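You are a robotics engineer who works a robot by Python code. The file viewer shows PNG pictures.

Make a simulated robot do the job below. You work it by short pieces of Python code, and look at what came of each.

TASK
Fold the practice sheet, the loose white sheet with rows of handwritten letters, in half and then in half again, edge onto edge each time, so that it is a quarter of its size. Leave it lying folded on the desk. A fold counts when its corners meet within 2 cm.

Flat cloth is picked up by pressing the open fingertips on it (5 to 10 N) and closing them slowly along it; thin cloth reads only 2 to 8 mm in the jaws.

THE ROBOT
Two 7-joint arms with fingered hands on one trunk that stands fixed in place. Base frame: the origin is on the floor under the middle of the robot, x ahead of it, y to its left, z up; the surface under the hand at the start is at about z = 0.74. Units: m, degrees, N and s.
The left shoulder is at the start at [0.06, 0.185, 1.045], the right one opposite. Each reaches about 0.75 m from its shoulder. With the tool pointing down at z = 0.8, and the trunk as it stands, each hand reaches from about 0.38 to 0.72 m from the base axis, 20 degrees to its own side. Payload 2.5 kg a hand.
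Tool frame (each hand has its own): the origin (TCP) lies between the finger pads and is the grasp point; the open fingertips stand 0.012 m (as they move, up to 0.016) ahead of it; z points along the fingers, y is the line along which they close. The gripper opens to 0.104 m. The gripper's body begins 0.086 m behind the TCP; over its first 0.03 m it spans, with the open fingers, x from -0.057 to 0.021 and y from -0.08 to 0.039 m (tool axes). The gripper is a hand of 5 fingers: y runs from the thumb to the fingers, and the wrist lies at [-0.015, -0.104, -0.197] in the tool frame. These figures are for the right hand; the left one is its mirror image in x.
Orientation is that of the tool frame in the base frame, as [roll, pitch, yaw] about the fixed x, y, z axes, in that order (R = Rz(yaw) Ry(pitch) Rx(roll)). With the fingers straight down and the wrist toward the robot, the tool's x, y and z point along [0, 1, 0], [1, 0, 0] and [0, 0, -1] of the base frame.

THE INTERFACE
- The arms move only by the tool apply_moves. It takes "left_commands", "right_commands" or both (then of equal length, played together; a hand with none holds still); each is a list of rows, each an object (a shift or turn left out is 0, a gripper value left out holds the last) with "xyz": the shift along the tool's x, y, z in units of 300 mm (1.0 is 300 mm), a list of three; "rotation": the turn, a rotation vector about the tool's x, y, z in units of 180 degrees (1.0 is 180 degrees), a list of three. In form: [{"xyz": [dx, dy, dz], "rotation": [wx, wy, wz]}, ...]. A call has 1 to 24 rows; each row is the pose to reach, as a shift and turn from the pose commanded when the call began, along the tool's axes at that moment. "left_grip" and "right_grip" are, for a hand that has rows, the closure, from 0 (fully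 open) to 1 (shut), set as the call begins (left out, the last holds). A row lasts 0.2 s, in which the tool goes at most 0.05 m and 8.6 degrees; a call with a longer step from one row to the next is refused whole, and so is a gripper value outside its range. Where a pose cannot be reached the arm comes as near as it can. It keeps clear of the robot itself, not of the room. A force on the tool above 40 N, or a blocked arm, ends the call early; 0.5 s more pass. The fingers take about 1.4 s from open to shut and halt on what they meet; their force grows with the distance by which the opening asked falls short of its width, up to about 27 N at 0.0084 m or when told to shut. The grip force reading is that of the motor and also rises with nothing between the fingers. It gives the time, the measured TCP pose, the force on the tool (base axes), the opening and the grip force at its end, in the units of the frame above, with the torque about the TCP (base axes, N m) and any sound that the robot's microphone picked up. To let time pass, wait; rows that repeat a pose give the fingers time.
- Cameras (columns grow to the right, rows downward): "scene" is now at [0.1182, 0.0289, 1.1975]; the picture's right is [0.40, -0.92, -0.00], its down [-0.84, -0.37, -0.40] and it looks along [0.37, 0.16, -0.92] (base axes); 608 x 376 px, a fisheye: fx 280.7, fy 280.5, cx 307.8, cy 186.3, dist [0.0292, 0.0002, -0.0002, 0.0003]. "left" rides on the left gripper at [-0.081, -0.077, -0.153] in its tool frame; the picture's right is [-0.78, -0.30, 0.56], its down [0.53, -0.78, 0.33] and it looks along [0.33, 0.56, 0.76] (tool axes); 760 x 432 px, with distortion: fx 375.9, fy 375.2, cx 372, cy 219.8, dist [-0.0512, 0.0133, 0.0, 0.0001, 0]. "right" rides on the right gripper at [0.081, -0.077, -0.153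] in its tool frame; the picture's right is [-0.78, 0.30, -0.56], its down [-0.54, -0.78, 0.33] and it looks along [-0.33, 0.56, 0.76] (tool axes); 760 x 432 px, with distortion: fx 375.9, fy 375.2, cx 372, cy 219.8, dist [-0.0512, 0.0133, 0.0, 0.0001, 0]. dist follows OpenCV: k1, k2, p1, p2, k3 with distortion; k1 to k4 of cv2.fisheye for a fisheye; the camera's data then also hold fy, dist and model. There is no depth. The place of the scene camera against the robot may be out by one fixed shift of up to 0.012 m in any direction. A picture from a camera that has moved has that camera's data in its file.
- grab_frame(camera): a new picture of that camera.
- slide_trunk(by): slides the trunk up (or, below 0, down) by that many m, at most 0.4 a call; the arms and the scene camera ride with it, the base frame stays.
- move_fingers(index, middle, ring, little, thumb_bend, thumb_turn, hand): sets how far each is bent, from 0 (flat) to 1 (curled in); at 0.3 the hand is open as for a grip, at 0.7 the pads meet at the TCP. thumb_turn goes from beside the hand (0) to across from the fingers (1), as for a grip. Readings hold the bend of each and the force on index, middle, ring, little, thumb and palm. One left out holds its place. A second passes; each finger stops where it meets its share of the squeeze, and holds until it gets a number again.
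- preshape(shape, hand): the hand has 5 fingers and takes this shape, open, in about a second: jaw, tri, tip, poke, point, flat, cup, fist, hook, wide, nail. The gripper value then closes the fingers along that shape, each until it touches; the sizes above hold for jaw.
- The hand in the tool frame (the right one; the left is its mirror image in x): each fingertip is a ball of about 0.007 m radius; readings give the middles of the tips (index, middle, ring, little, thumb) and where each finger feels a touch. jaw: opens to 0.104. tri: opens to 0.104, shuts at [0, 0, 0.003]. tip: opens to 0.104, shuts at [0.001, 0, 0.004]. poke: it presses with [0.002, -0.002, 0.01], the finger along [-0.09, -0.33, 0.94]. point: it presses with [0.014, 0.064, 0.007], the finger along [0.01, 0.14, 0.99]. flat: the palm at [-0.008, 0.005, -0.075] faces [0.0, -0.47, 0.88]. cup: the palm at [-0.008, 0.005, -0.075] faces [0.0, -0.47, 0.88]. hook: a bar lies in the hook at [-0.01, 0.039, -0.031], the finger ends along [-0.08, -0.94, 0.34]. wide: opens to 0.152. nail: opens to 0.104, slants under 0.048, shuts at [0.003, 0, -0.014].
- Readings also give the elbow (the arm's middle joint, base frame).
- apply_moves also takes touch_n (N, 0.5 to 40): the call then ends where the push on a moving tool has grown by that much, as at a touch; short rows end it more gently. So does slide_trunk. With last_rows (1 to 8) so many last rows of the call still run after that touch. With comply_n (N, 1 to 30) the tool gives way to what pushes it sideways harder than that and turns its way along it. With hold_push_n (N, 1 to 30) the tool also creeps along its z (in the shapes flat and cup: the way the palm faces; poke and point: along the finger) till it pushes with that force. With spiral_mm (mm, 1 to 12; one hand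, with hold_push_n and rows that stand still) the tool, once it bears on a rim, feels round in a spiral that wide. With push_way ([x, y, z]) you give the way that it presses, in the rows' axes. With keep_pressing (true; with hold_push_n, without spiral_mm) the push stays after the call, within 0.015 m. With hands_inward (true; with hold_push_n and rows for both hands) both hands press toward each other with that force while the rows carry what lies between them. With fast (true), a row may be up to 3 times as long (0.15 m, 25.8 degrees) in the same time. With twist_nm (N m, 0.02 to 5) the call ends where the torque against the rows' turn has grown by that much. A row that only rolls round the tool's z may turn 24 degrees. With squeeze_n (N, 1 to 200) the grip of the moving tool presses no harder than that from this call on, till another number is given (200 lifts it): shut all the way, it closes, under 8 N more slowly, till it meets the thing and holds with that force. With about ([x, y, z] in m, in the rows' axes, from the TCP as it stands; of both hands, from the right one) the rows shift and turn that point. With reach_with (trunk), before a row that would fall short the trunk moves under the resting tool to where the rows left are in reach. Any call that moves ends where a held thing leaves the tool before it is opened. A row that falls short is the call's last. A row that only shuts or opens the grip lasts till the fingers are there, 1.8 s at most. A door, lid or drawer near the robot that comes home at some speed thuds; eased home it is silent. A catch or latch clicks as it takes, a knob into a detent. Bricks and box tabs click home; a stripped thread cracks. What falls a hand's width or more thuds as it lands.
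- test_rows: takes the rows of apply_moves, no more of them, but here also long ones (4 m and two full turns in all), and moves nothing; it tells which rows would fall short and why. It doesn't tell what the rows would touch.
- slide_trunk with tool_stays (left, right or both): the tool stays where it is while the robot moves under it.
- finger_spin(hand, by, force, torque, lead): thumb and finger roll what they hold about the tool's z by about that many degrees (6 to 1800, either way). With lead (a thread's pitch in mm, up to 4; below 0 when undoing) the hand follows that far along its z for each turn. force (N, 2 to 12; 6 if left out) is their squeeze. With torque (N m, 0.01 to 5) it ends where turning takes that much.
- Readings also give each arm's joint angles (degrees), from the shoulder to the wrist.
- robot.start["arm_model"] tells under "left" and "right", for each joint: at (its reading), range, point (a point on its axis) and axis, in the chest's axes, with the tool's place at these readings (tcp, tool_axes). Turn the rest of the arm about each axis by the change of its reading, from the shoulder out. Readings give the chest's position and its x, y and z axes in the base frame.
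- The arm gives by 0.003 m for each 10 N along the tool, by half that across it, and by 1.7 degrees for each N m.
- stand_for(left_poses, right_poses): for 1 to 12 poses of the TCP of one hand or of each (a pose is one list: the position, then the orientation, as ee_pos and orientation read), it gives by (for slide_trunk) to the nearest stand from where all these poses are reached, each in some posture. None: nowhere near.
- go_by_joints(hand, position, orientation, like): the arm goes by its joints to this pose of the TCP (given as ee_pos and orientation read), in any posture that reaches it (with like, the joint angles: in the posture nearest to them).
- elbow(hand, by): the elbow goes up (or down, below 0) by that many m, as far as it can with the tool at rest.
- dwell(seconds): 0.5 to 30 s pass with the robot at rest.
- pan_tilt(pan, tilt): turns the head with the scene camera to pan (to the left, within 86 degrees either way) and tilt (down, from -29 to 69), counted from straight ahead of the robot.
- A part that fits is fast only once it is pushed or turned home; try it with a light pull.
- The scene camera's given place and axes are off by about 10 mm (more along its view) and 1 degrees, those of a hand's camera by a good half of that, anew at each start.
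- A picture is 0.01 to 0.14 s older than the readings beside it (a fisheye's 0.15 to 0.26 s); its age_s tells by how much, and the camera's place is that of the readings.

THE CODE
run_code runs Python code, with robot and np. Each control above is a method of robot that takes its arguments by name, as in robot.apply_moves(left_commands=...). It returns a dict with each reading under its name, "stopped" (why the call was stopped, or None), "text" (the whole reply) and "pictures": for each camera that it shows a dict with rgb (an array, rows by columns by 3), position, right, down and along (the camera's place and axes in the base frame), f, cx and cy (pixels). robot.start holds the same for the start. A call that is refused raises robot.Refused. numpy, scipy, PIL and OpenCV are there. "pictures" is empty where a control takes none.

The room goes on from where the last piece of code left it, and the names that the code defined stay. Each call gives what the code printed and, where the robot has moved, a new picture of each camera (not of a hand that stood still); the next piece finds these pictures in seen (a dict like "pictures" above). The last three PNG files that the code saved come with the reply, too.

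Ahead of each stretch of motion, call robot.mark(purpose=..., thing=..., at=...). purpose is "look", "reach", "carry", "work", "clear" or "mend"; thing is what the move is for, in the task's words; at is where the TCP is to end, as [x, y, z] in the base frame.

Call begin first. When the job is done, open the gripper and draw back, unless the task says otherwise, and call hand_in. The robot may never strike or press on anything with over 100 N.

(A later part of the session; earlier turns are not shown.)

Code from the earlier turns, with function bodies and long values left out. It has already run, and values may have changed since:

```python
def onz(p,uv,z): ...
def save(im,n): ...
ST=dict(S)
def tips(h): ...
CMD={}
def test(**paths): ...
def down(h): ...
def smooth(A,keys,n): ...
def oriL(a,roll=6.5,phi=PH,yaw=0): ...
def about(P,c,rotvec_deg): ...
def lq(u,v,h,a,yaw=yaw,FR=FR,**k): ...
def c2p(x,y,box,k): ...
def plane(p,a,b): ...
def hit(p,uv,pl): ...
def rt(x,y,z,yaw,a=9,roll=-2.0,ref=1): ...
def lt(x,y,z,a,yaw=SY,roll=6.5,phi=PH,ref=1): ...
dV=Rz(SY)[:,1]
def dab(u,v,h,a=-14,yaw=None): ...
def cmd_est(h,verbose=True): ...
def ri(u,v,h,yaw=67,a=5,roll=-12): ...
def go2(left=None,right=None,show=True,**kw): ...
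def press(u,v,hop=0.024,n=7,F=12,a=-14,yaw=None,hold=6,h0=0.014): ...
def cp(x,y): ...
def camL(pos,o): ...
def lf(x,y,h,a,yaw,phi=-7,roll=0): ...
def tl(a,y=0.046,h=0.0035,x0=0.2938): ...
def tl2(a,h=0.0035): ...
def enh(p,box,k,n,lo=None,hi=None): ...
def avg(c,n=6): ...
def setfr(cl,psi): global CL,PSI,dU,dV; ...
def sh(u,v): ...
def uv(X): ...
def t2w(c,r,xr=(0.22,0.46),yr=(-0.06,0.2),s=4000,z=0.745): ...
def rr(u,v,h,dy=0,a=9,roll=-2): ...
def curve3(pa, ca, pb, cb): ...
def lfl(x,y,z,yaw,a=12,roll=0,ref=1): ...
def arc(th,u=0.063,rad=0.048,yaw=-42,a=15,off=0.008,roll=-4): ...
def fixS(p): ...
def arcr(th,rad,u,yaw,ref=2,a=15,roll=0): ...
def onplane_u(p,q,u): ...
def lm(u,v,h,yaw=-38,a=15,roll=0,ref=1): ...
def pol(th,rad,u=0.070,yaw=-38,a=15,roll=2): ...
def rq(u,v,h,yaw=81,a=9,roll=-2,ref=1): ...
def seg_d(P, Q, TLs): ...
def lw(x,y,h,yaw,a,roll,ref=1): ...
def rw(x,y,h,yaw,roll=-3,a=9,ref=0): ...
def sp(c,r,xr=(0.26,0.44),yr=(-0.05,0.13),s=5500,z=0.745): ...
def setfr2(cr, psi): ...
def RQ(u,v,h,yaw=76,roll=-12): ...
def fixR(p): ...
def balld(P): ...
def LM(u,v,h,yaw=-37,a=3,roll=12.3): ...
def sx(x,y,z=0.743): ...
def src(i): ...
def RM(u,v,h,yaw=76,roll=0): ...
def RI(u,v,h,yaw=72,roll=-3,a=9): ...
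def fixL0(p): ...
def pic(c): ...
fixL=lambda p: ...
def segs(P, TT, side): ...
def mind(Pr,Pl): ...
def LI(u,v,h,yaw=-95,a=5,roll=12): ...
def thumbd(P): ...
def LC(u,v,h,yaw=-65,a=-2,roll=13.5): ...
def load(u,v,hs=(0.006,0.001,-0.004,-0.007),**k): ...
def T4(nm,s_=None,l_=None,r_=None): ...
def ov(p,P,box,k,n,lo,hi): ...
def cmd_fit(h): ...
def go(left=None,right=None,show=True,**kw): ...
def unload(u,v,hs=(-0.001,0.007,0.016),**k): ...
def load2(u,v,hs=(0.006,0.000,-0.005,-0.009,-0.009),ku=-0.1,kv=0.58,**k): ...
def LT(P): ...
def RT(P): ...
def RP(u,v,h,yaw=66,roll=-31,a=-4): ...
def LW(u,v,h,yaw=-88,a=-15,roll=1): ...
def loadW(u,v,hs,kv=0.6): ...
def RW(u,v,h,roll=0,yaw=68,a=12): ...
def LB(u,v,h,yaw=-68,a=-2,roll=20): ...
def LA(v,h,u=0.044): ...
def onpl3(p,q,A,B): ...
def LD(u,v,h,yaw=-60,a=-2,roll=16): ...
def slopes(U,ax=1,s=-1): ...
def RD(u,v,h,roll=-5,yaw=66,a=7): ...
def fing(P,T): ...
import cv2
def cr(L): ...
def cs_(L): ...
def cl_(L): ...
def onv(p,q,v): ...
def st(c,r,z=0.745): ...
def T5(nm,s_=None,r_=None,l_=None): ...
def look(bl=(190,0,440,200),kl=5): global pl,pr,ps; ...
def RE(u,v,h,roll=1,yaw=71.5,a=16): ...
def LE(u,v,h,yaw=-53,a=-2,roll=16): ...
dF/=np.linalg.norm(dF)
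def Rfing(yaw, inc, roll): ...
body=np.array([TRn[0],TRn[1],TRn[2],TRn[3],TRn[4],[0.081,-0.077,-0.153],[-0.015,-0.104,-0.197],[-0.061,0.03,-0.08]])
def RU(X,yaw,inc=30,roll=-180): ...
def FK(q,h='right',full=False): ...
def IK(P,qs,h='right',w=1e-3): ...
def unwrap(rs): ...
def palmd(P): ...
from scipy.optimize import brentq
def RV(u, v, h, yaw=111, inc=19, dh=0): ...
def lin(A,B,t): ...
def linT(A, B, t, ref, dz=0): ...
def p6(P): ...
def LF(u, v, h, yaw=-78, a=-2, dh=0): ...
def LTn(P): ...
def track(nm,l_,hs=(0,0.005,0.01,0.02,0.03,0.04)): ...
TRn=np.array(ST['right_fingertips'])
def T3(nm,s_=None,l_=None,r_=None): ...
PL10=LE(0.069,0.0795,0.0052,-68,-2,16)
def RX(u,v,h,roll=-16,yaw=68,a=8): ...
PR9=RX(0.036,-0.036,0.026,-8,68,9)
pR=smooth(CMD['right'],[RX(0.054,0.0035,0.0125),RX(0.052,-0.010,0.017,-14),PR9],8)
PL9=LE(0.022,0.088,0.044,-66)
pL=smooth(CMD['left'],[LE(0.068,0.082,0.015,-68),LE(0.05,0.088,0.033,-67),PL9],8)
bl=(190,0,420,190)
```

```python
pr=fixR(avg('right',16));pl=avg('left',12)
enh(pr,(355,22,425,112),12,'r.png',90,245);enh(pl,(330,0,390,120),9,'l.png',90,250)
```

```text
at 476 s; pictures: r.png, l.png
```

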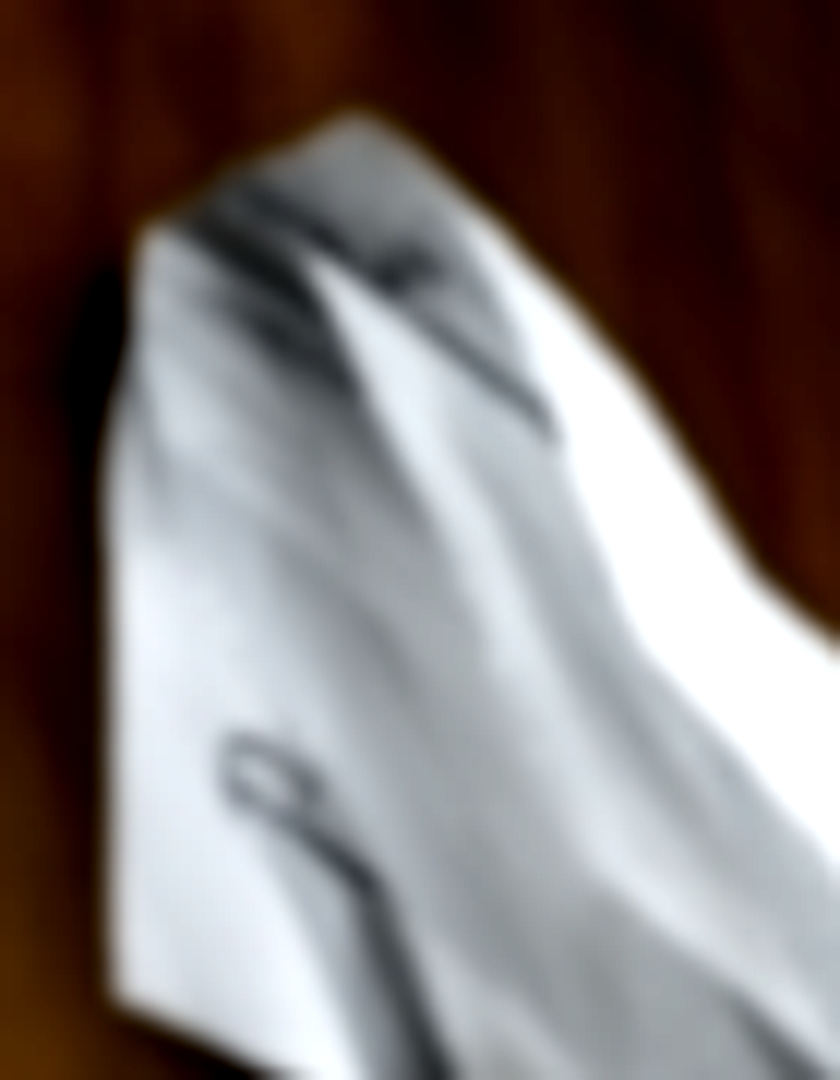

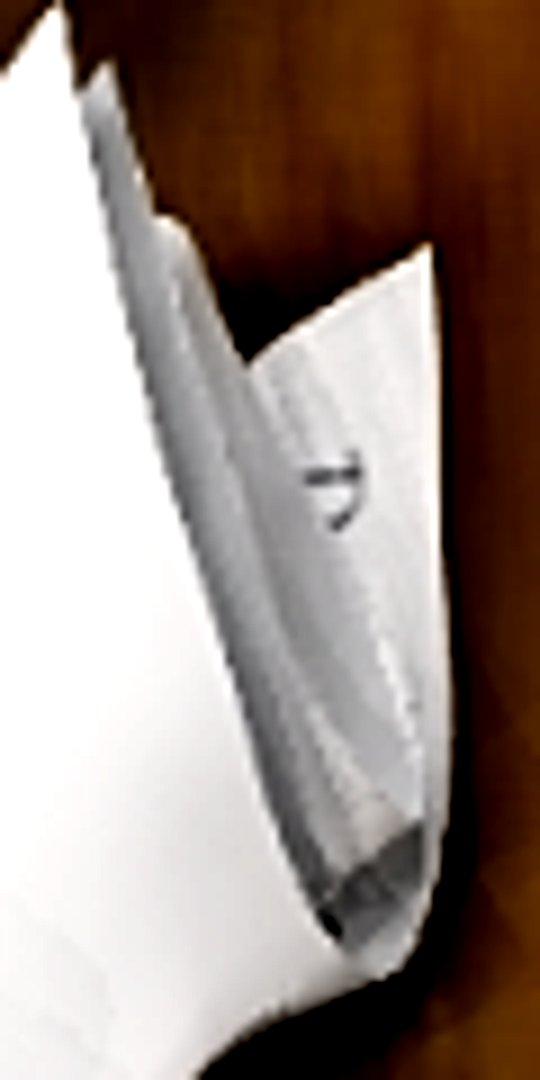

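```python
Lp=[c2p(*q,(330,0,390,120),9) for q in[(430,242),(440,400),(443,560),(452,700),(445,850),(425,930),(400,972),(370,975),(340,945),(300,890),(255,750),(205,600),(160,450),(115,290),(80,100),(60,5)]]
Rp=[c2p(*q,(355,22,425,112),12) for q in[(110,998),(105,750),(102,500),(125,370),(135,240),(240,175),(355,108),(420,165),(470,240),(530,350),(560,440),(600,560),(640,645)]]
print('R on plane');print(np.round(uv([np.ravel(onplane_u(pr,q,0.008)) for q in Rp]),4))
print('L on plane');print(np.round(uv([np.ravel(onplane_u(pl,q,0.008)) for q in Lp]),4))
C=curve3(pl,Lp[:6],pr,Rp[:6]);print(np.round(np.c_[uv(C[:,:3]),C[:,3]],4))
C=curve3(pl,Lp[6:],pr,Rp[4:]);print(np.round(np.c_[uv(C[:,:3]),C[:,3]],4))
```

```text
R on plane
[[ 0.008   0.0013  0.0005]
 [ 0.008   0.0186  0.0024]
 [ 0.008   0.0369  0.0046]
 [ 0.008   0.0452  0.0076]
 [ 0.008   0.0545  0.0096]
 [ 0.008   0.052   0.0179]
 [ 0.008   0.049   0.0264]
 [ 0.008   0.0405  0.0299]
 [ 0.008   0.0321  0.0321]
 [ 0.008   0.0212  0.0344]
 [ 0.008   0.0136  0.0351]
 [ 0.008   0.004   0.036 ]
 [ 0.008  -0.0031  0.0372]]
L on plane
[[ 0.008  -0.0007  0.0027]
 [ 0.008   0.015   0.0035]
 [ 0.008   0.0305  0.0051]
 [ 0.008   0.0432  0.0057]
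 [ 0.008   0.0569  0.008 ]
 [ 0.008   0.0647  0.0108]
 [ 0.008   0.0691  0.0136]
 [ 0.008   0.0705  0.0164]
 [ 0.008   0.0691  0.019 ]
 [ 0.008   0.0661  0.0221]
 [ 0.008   0.0564  0.0251]
 [ 0.008   0.0458  0.0285]
 [ 0.008   0.0349  0.0315]
 [ 0.008   0.0228  0.0344]
 [ 0.008   0.0071  0.0364]
 [ 0.008  -0.0008  0.0376]]
[[-0.0064  0.0203  0.0182  0.0102]
 [-0.0008  0.0269  0.013   0.0229]
 [ 0.0042  0.0352  0.0091  0.0059]
 [ 0.0095  0.0415  0.0041  0.0233]
 [ 0.0133  0.0514  0.0025  0.0123]
 [ 0.0119  0.0608  0.0069  0.0517]]
[[ 0.0139  0.0634  0.0077  0.0061]
 [ 0.0148  0.064   0.0098  0.0036]
 [ 0.0146  0.0628  0.0126  0.124 ]
 [ 0.0138  0.0604  0.0167  0.0834]
 [ 0.0105  0.0537  0.0228  0.1451]
 [ 0.0085  0.0452  0.028   0.0336]
 [ 0.0081  0.0348  0.0314  0.0394]
 [ 0.0084  0.0223  0.0341  0.0124]
 [ 0.0093  0.0053  0.0353  0.0083]
 [ 0.0089 -0.0021  0.0368  0.6146]]
at 476 s; pictures: none, as the robot has not moved
```

```python
camT=np.array([0.081,-0.077,-0.153]);cR=np.array([[-0.78,0.30,-0.56],[-0.54,-0.78,0.33],[-0.33,0.56,0.76]])
def pix(P,X,side=1):
    m=np.array([side,1,1]);c=P[0]+P[1]@(camT*m);M=cR*m*np.array([[side],[1],[1]]);d=M@(P[1].T@(np.array(X)-c));return np.array([372+376*d[0]/d[2],220+375*d[1]/d[2]]),np.linalg.norm(d),c
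UC=np.r_[sh(0.032,-0.010),0.746]
thp=np.linspace(TRn[4],np.array([0.025,-0.02,-0.095]),6)
palm=np.array([np.array([-0.008,0.005,-0.075])+s*np.array([0,0.88,0.47])+[x,0,0] for s in(-0.06,-0.03,0,0.03) for x in(-0.04,0,0.03)])
fing=np.concatenate([[TRn[i]-s*dF for s in(0,0.03,0.06)] for i in range(4)])
def clear(P):
    out=1
    for pts,r in((thp,0.013),(palm,0.0),(fing,0.01),(camT[None],0.025)):
        q=uv(P[0]+pts@P[1].T);over=(q[:,0]>-0.015)&(q[:,0]<0.125)&(q[:,1]>-0.035)&(q[:,1]<0.085)
        out=min(out,(q[:,2]-r-np.where(over,0.038,0.008)).min())
    return out
res=[]
for yaw in(80,90,100,110):
  for inc in(-5,5,15,25):
    for roll in(0,-15,-30,-45,-60):
      R=Rfing(yaw,inc,roll)
      for px in((250,330),(330,360),(400,390),(180,330),(300,70),(360,70),(200,50)):
        for dist in(0.09,0.11,0.13,0.15,0.17):
            d=cR.T@np.array([(px[0]-372)/376,(px[1]-220)/375,1]);d=R@d/np.linalg.norm(d);c=UC-dist*d;P=(c-R@camT,R)
            cl=clear(P)
            if cl>0.012: res.append((dist,round(np.degrees(np.arcsin(-d[2]))),round(np.degrees(np.arctan2(d[1],d[0]))),yaw,inc,roll,px,round(cl,3),np.round(RT(P)[0],3).tolist()))
res.sort(key=lambda r:r[0]+0.002*r[1])
for r in res[:25]: print(r)
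print(np.round(uv(tips('left')),3))
```

```text
(0.13, 28, 65, 90, -5, -15, (250, 330), np.float64(0.016), [0.057, 0.097, 0.103])
(0.13, 28, 75, 100, -5, -15, (250, 330), np.float64(0.016), [0.038, 0.1, 0.103])
(0.13, 28, 85, 110, -5, -15, (250, 330), np.float64(0.016), [0.019, 0.099, 0.103])
(0.13, 29, 62, 90, -5, -30, (180, 330), np.float64(0.014), [0.045, 0.099, 0.122])
(0.13, 29, 72, 100, -5, -30, (180, 330), np.float64(0.014), [0.026, 0.1, 0.122])
(0.13, 29, 82, 110, -5, -30, (180, 330), np.float64(0.014), [0.007, 0.097, 0.122])
(0.13, 33, 75, 90, -5, 0, (250, 330), np.float64(0.031), [0.079, 0.097, 0.095])
(0.13, 33, 85, 100, -5, 0, (250, 330), np.float64(0.019), [0.059, 0.103, 0.095])
(0.13, 33, 95, 110, -5, 0, (250, 330), np.float64(0.019), [0.039, 0.106, 0.095])
(0.13, 34, 72, 90, -5, -15, (180, 330), np.float64(0.029), [0.072, 0.099, 0.116])
(0.13, 34, 82, 100, -5, -15, (180, 330), np.float64(0.029), [0.053, 0.104, 0.116])
(0.13, 34, 92, 110, -5, -15, (180, 330), np.float64(0.029), [0.032, 0.106, 0.116])
(0.15, 25, 40, 80, -5, 0, (400, 390), np.float64(0.017), [0.04, 0.101, 0.089])
(0.15, 25, 50, 90, -5, 0, (400, 390), np.float64(0.017), [0.02, 0.1, 0.089])
(0.15, 25, 60, 100, -5, 0, (400, 390), np.float64(0.024), [0.001, 0.097, 0.089])
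(0.15, 25, 70, 110, -5, 0, (400, 390), np.float64(0.024), [-0.017, 0.09, 0.089])
(0.13, 37, 49, 80, 5, -30, (180, 330), np.float64(0.012), [0.068, 0.114, 0.101])
(0.13, 37, 59, 90, 5, -30, (180, 330), np.float64(0.012), [0.046, 0.118, 0.101])
(0.13, 37, 73, 100, 5, -15, (250, 330), np.float64(0.015), [0.036, 0.115, 0.083])
(0.13, 37, 69, 100, 5, -30, (180, 330), np.float64(0.012), [0.023, 0.118, 0.101])
(0.13, 37, 83, 110, 5, -15, (250, 330), np.float64(0.015), [0.014, 0.113, 0.083])
(0.13, 37, 79, 110, 5, -30, (180, 330), np.float64(0.019), [0.001, 0.115, 0.101])
(0.15, 28, 55, 80, -5, -15, (250, 330), np.float64(0.025), [0.064, 0.077, 0.113])
(0.15, 28, 65, 90, -5, -15, (250, 330), np.float64(0.025), [0.049, 0.081, 0.113])
(0.15, 28, 75, 100, -5, -15, (250, 330), np.float64(0.025), [0.033, 0.083, 0.113])
[[ 0.026  0.084  0.044]
 [ 0.051  0.084  0.043]
 [ 0.067  0.097  0.056]
 [ 0.075  0.123  0.075]
 [-0.128  0.174  0.081]]
at 476 s; pictures: none, as the robot has not moved
```

```python
PR10=RW(0.112,-0.040,0.018,-10,88,12)
pR=smooth(CMD['right'],[RW(0.07,-0.046,0.024,-9,78,10),PR10],7)
for X in(UC,np.r_[sh(0.105,0),0.745],np.r_[sh(0.1,-0.005),0.766],np.r_[sh(0.006,0),0.742]): print(pix(PR10,X))
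print(np.round(RT(PR10),3));test(right=pR)
robot.mark(purpose='reach',thing='practice sheet (first crease, lower half)',at=PR10[0].tolist())
go2(right=pR);bR2=(220,0,460,200);look(bl)
pr=fixR(avg('right',16));enh(pr,(250,0,440,160),7,'r.png',70,245)
```

```text
(array([319.1552,  17.9888]), np.float64(0.2366849991187935), array([ 0.3624, -0.2067,  0.8405]))
(array([403.0989, 103.492 ]), np.float64(0.26225548239329755), array([ 0.3624, -0.2067,  0.8405]))
(array([424.0297,  83.1225]), np.float64(0.24917690550483923), array([ 0.3624, -0.2067,  0.8405]))
(array([282.5782, -23.4549]), np.float64(0.24685441175853107), array([ 0.3624, -0.2067,  0.8405]))
[[ 0.112 -0.04   0.018]
 [ 0.135 -0.029  0.022]
 [ 0.154 -0.04   0.028]
 [ 0.171 -0.064  0.041]
 [-0.001 -0.177  0.04 ]]
every row is in reach
right fingertips at the last pose, as now bent (base frame): [[0.454, -0.018, 0.758], [0.476, -0.005, 0.762], [0.496, -0.015, 0.768], [0.516, -0.039, 0.781], [0.347, -0.159, 0.78]]
stopped: None t 478.9 chest [0.0031, -0.0006, 1.0886]
right [0.4678, -0.1051, 0.7247] [167.9, 9.8, 178.1] F [0.4, 0.3, 0.2] w 0.1647 g 0.1 ff [0.0, 0.0, 0.1, 0.0, 0.0, 0.1] q [35.3, 34.9, -39.3, 76.7, -88.3, 65.6, 98.8]
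R [[0.1107, -0.0419, 0.0199], [0.1333, -0.0308, 0.0242]] [0.4, 0.3, 0.2]
L [[0.0263, 0.0843, 0.0438], [0.0512, 0.0843, 0.0428], [0.0673, 0.0973, 0.0556]] [0.6, 0.6, 0.0]
at 479 s; pictures: scene, right, s.png, l.png, r.png
```

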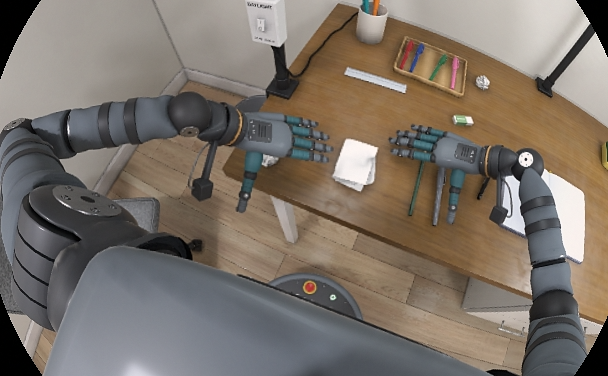

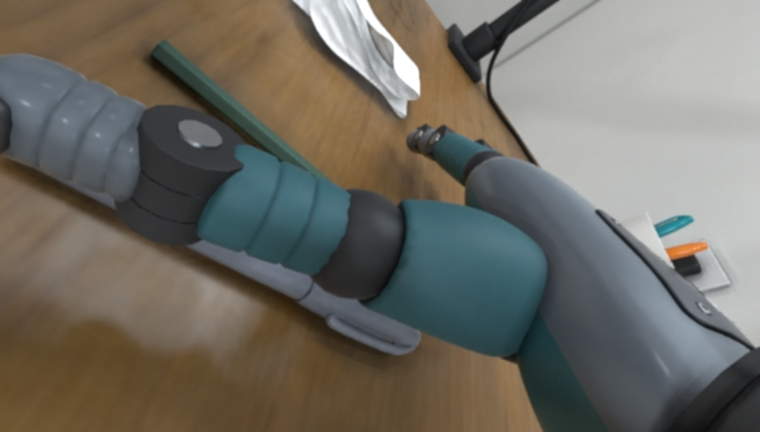

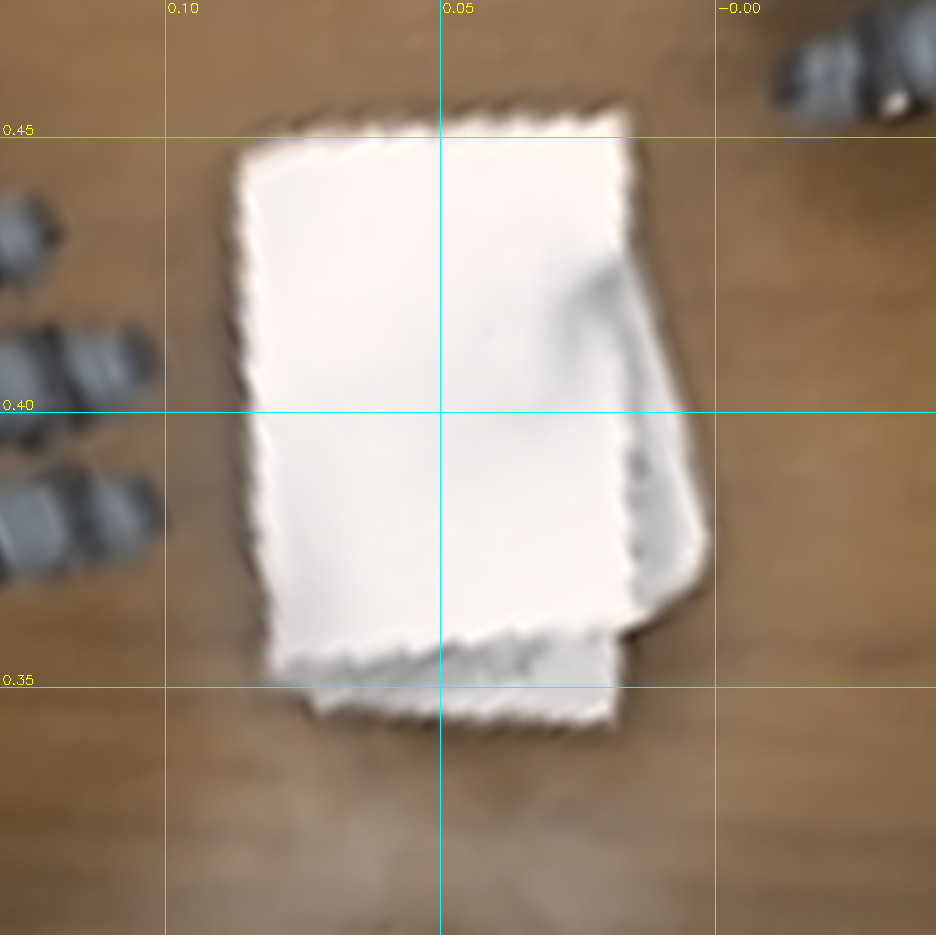

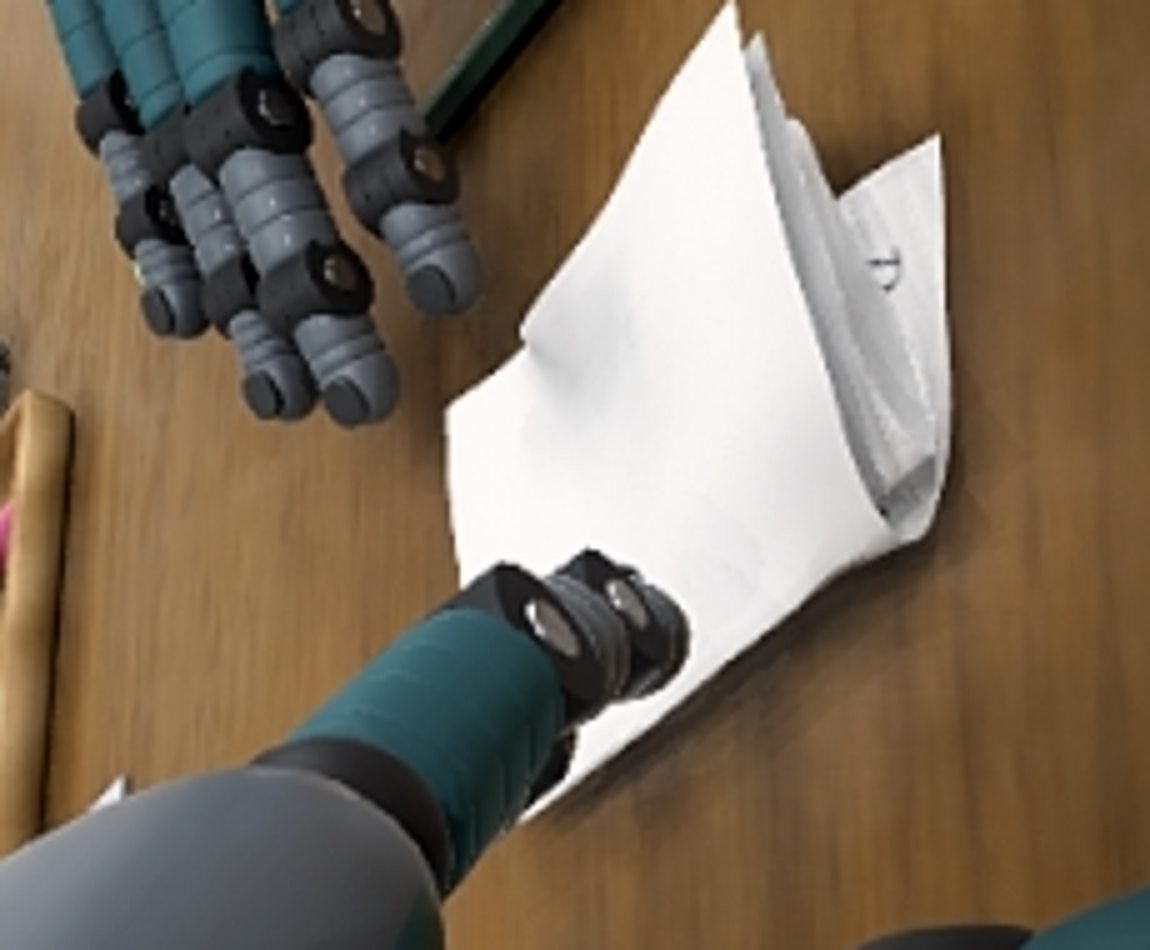

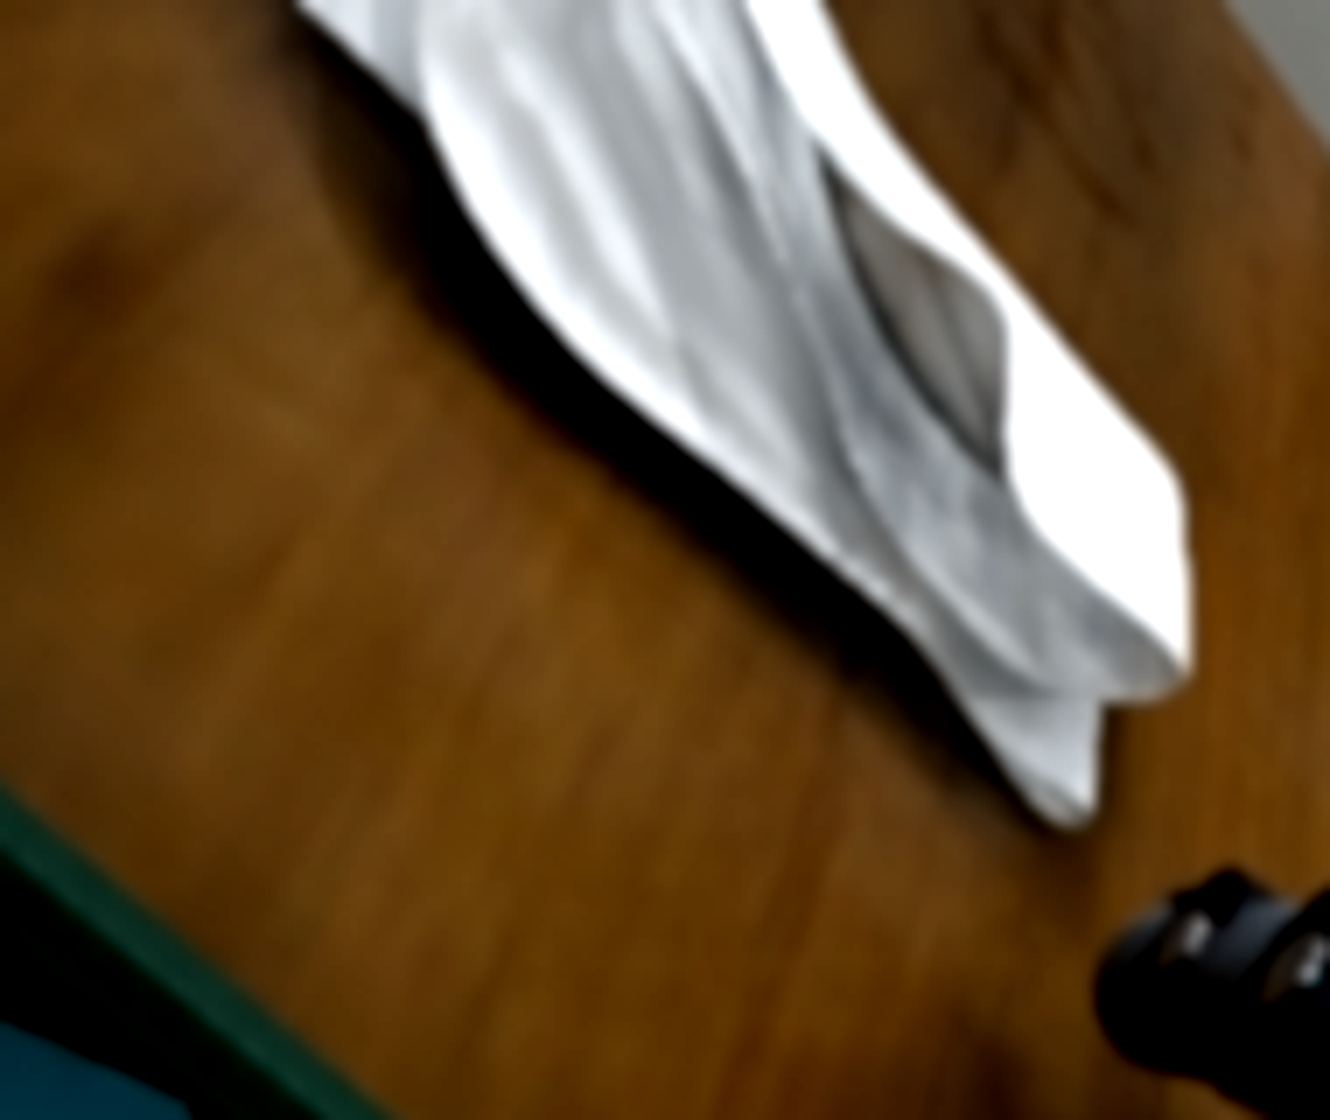

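```python
b7=(250,0,440,160)
def onV(q,v): return np.round(uv(np.ravel(hit(pr,c2p(*q,b7,7),(np.r_[dV,0],np.r_[sh(0,v),0.74]))))[0],4).tolist()
def onH(q,h): return np.round(uv(np.ravel(onz(pr,c2p(*q,b7,7),0.74+h)))[0],4).tolist()
print('UR edge');[print(q,onV(q,-0.004),onV(q,-0.009)) for q in[(690,60),(790,280),(850,460),(920,580),(1020,675),(1130,700),(1185,660)]]
print('outer edge');[print(q,onV(q,-0.003)) for q in[(760,30),(820,140),(900,235),(1000,300),(1005,470),(1060,560),(1185,660)]]
print('UL outline');[print(q,onH(q,0.001),onH(q,0.005),onH(q,0.009)) for q in[(420,60),(425,125),(490,250),(600,390),(750,495),(900,625),(1000,765),(1060,828),(1095,810),(1105,705)]]
print('line');[print(q,onH(q,0.005),onH(q,0.009),onH(q,0.013)) for q in[(470,20),(560,160),(680,335),(790,470)]]
enh(pr,(295,0,385,100),12,'r.png',170,250)
g=pr['rgb'].astype(float).mean(2);hp=g-cv2.GaussianBlur(g,(0,0),2.2)
im=cv2.resize(hp[0:100,295:385],None,fx=12,fy=12,interpolation=cv2.INTER_CUBIC);save(np.clip(128+im*22,0,255).astype(np.uint8)[...,None].repeat(3,2),'r2.png')
```

```text
UR edge
(690, 60) [0.0373, -0.004, 0.0262] [0.0367, -0.009, 0.0278]
(790, 280) [0.0548, -0.004, 0.0207] [0.0538, -0.009, 0.0225]
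(850, 460) [0.0694, -0.004, 0.0143] [0.0681, -0.009, 0.0162]
(920, 580) [0.0815, -0.004, 0.0118] [0.0799, -0.009, 0.0138]
(1020, 675) [0.0942, -0.004, 0.0129] [0.0924, -0.009, 0.0149]
(1130, 700) [0.1024, -0.004, 0.0192] [0.1004, -0.009, 0.021]
(1185, 660) [0.1024, -0.004, 0.0255] [0.1003, -0.009, 0.0272]
outer edge
(760, 30) [0.0394, -0.003, 0.0316]
(820, 140) [0.0485, -0.003, 0.0297]
(900, 235) [0.0582, -0.003, 0.0297]
(1000, 300) [0.0674, -0.003, 0.0327]
(1005, 470) [0.0789, -0.003, 0.0238]
(1060, 560) [0.0883, -0.003, 0.0223]
(1185, 660) [0.1028, -0.003, 0.0251]
UL outline
(420, 60) [0.0242, 0.0172, 0.001] [0.0237, 0.0074, 0.005] [0.0232, -0.0024, 0.009]
(425, 125) [0.0275, 0.0084, 0.001] [0.0268, -0.001, 0.005] [0.0261, -0.0104, 0.009]
(490, 250) [0.0373, 0.0007, 0.001] [0.0363, -0.0084, 0.005] [0.0352, -0.0175, 0.009]
(600, 390) [0.0513, -0.0024, 0.001] [0.0497, -0.0113, 0.005] [0.0481, -0.0203, 0.009]
(750, 495) [0.0686, 0.0061, 0.001] [0.0663, -0.0032, 0.005] [0.064, -0.0125, 0.009]
(900, 625) [0.0888, 0.0117, 0.001] [0.0857, 0.0021, 0.005] [0.0825, -0.0074, 0.009]
(1000, 765) [0.1045, 0.0068, 0.001] [0.1008, -0.0025, 0.005] [0.097, -0.0119, 0.009]
(1060, 828) [0.1139, 0.0074, 0.001] [0.1098, -0.002, 0.005] [0.1056, -0.0114, 0.009]
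(1095, 810) [0.1188, 0.0172, 0.001] [0.1145, 0.0074, 0.005] [0.1101, -0.0024, 0.009]
(1105, 705) [0.1189, 0.0389, 0.001] [0.1145, 0.0282, 0.005] [0.1102, 0.0176, 0.009]
line
(470, 20) [0.0252, 0.0217, 0.005] [0.0246, 0.0114, 0.009] [0.024, 0.001, 0.013]
(560, 160) [0.0379, 0.0157, 0.005] [0.0368, 0.0055, 0.009] [0.0356, -0.0046, 0.013]
(680, 335) [0.0546, 0.0093, 0.005] [0.0528, -0.0006, 0.009] [0.0509, -0.0104, 0.013]
(790, 470) [0.0695, 0.0073, 0.005] [0.0671, -0.0025, 0.009] [0.0646, -0.0122, 0.013]
at 479 s; pictures: r.png, r2.png
```

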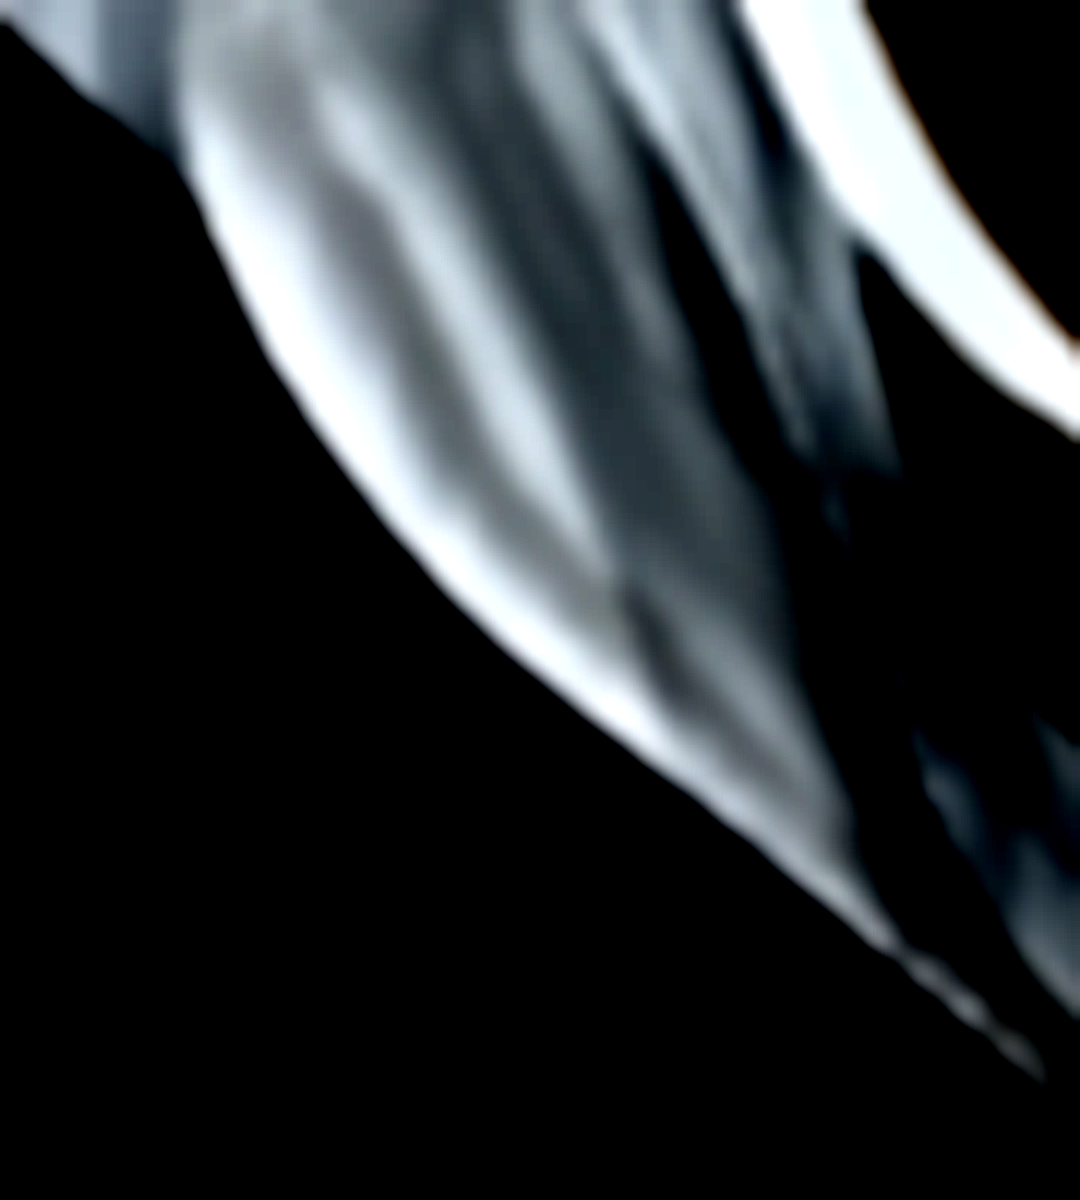

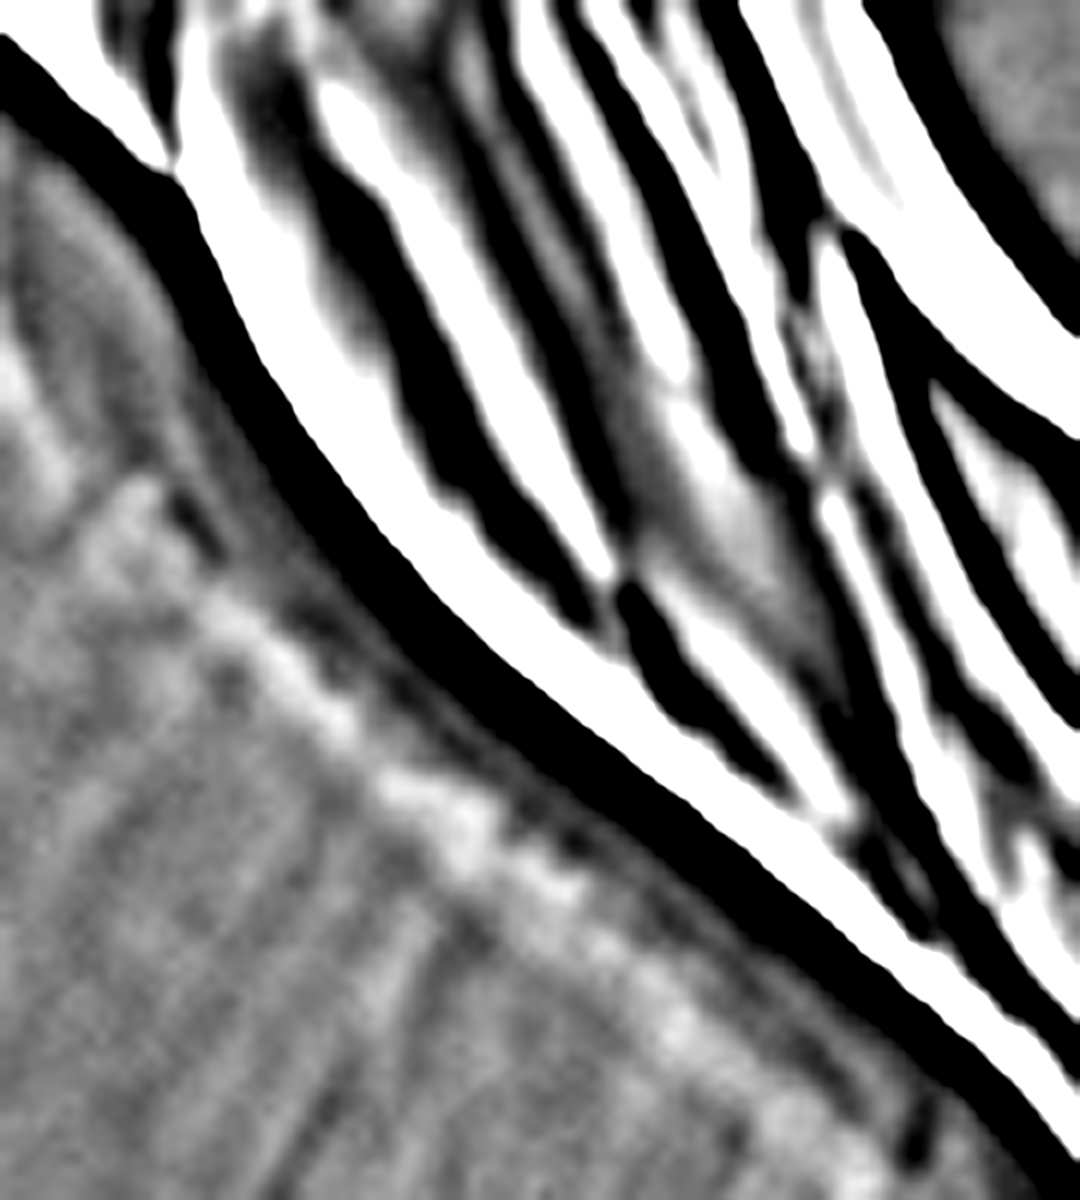

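```python
TLn=np.array(ST['left_fingertips']);TRn=np.array(ST['right_fingertips'])
PLs=LF(0.021,0.0728,0.0108,-70,-2);print(np.round(LTn(PLs)[:3],4),palmd(PLs),balld(PLs))
def RY(u,v,h,yaw=64,inc=22,dh=0):
    f=lambda r:(Rfing(yaw,inc,r)@(TRn[1]-TRn[0]))[2]-dh
    R=Rfing(yaw,inc,brentq(f,-40,40));return (np.r_[sh(u,v),0.74+h]-R@TRn[0],R)
for P in(RY(0.031,-0.017,0.011,68),RY(0.031,0.004,0.008,68),RY(0.019,0.022,0.008,55)):
    print(np.round(RT(P),4).tolist(),np.round(IK(P,np.array([10,50,-40,120,-120,45,150.]))[0]),np.round(P[0]+body[4:7]@P[1].T,3).tolist())
c0=list(ST['chest position']);ST['chest position']=[c0[0],c0[1],1.168]
for P in(RY(0.031,0.004,0.008,68),RY(0.019,0.022,0.008,55)): print(np.round(IK(P,np.array([5,30,-40,100,-120,45,130.]))[0]))
ST['chest position']=c0
```

```text
[[0.021  0.0728 0.0108]
 [0.0459 0.0712 0.0108]
 [0.0622 0.0831 0.0244]] [0.037 0.04 ] 0.082
[[0.031, -0.017, 0.011], [0.0565, -0.0152, 0.011], [0.0712, -0.0331, 0.0114], [0.0804, -0.0633, 0.0172], [-0.1189, -0.109, 0.0457]] [   8.   47.  -37.  109. -100.   42.  136.] [[0.227, -0.097, 0.786], [0.234, -0.155, 0.837], [0.309, -0.229, 0.865]]
[[0.031, 0.004, 0.008], [0.0565, 0.0058, 0.008], [0.0712, -0.0121, 0.0084], [0.0804, -0.0423, 0.0142], [-0.1189, -0.088, 0.0427]] [  10.   45.  -40.  109. -106.   42.  140.] [[0.226, -0.076, 0.783], [0.233, -0.134, 0.834], [0.308, -0.208, 0.862]]
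[[0.019, 0.022, 0.008], [0.0443, 0.018, 0.008], [0.0545, -0.0027, 0.0084], [0.0567, -0.0342, 0.0142], [-0.1478, -0.0339, 0.0427]] [  -6.   37.  -34.  121. -138.   41.  166.] [[0.195, -0.023, 0.783], [0.189, -0.081, 0.834], [0.245, -0.17, 0.862]]
[   3.   32.  -32.   92. -102.   44.  118.]
[ -11.   27.  -30.  103. -128.   34.  140.]
at 479 s; pictures: none, as the robot has not moved
```

```python
PLs=LF(0.021,0.0735,0.0108,-68,-2)
pL=smooth(CMD['left'],[LF(0.022,0.080,0.022,-67,-2),LF(0.0212,0.0765,0.013,-68,-2),PLs],7)
PRa=RY(0.031,-0.0165,0.0112,65,24)
pR=smooth(CMD['right'],[RY(0.060,-0.036,0.022,74,24,0.002),RY(0.034,-0.0215,0.021,66,24),RY(0.031,-0.0172,0.016,65,24),PRa],12)
print([np.round(RT(P)[1],4).tolist() for P in pR])
test(left=pL,right=pR+[RY(0.031,0.003,0.008,71,24),RY(0.019,0.021,0.008,58,24)])
robot.mark(purpose='reach',thing='practice sheet (inner layer, to line it up)',at=PRa[0].tolist())
go2(left=pL,right=pR);bR2=(280,0,520,200);bl=(230,0,440,180);look(bl)
```

```text
[[0.1285, -0.0288, 0.0221], [0.1211, -0.0288, 0.0219], [0.1126, -0.029, 0.0218], [0.1035, -0.0293, 0.0219], [0.0944, -0.0297, 0.0224], [0.0862, -0.0302, 0.0237], [0.0793, -0.0307, 0.0256], [0.0735, -0.0303, 0.027], [0.0682, -0.0281, 0.0266], [0.0629, -0.024, 0.0239], [0.0579, -0.0184, 0.0191], [0.0566, -0.0159, 0.0112]]
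every row is in reach
left fingertips at the last pose, as now bent (base frame): [[0.359, 0.092, 0.751], [0.384, 0.092, 0.751], [0.399, 0.105, 0.764], [0.406, 0.131, 0.784], [0.203, 0.179, 0.783]]
right fingertips at the last pose, as now bent (base frame): [[0.359, 0.039, 0.748], [0.384, 0.038, 0.748], [0.397, 0.018, 0.749], [0.403, -0.013, 0.756], [0.199, -0.032, 0.786]]
stopped: None t 481.8 chest [0.002, 0.0006, 1.0891]
left [0.3391, 0.187, 0.7335] [-177.6, -18.9, 21.8] F [0.1, 0.0, 0.5] w 0.1671 g 0.0 ff [0.1, 0.1, 0.0, 0.0, 0.0, 0.0] q [16.0, 75.0, -51.6, 129.2, 44.7, -36.1, -14.5]
right [0.346, -0.0773, 0.7093] [165.7, -2.7, 153.9] F [0.8, 0.1, -0.2] w 0.1647 g 0.1 ff [0.1, 0.0, 0.1, 0.0, 0.0, 0.0] q [7.4, 48.9, -37.2, 113.0, -108.0, 41.2, 144.3]
R [[0.0329, -0.0173, 0.0107], [0.0584, -0.0166, 0.0106]] [0.8, 0.1, -0.2]
L [[0.0215, 0.0724, 0.0093], [0.0464, 0.0716, 0.0094], [0.0623, 0.084, 0.0231]] [0.1, 0.0, 0.5]
at 482 s; pictures: scene, right, left, r.png, s.png, l.png
```

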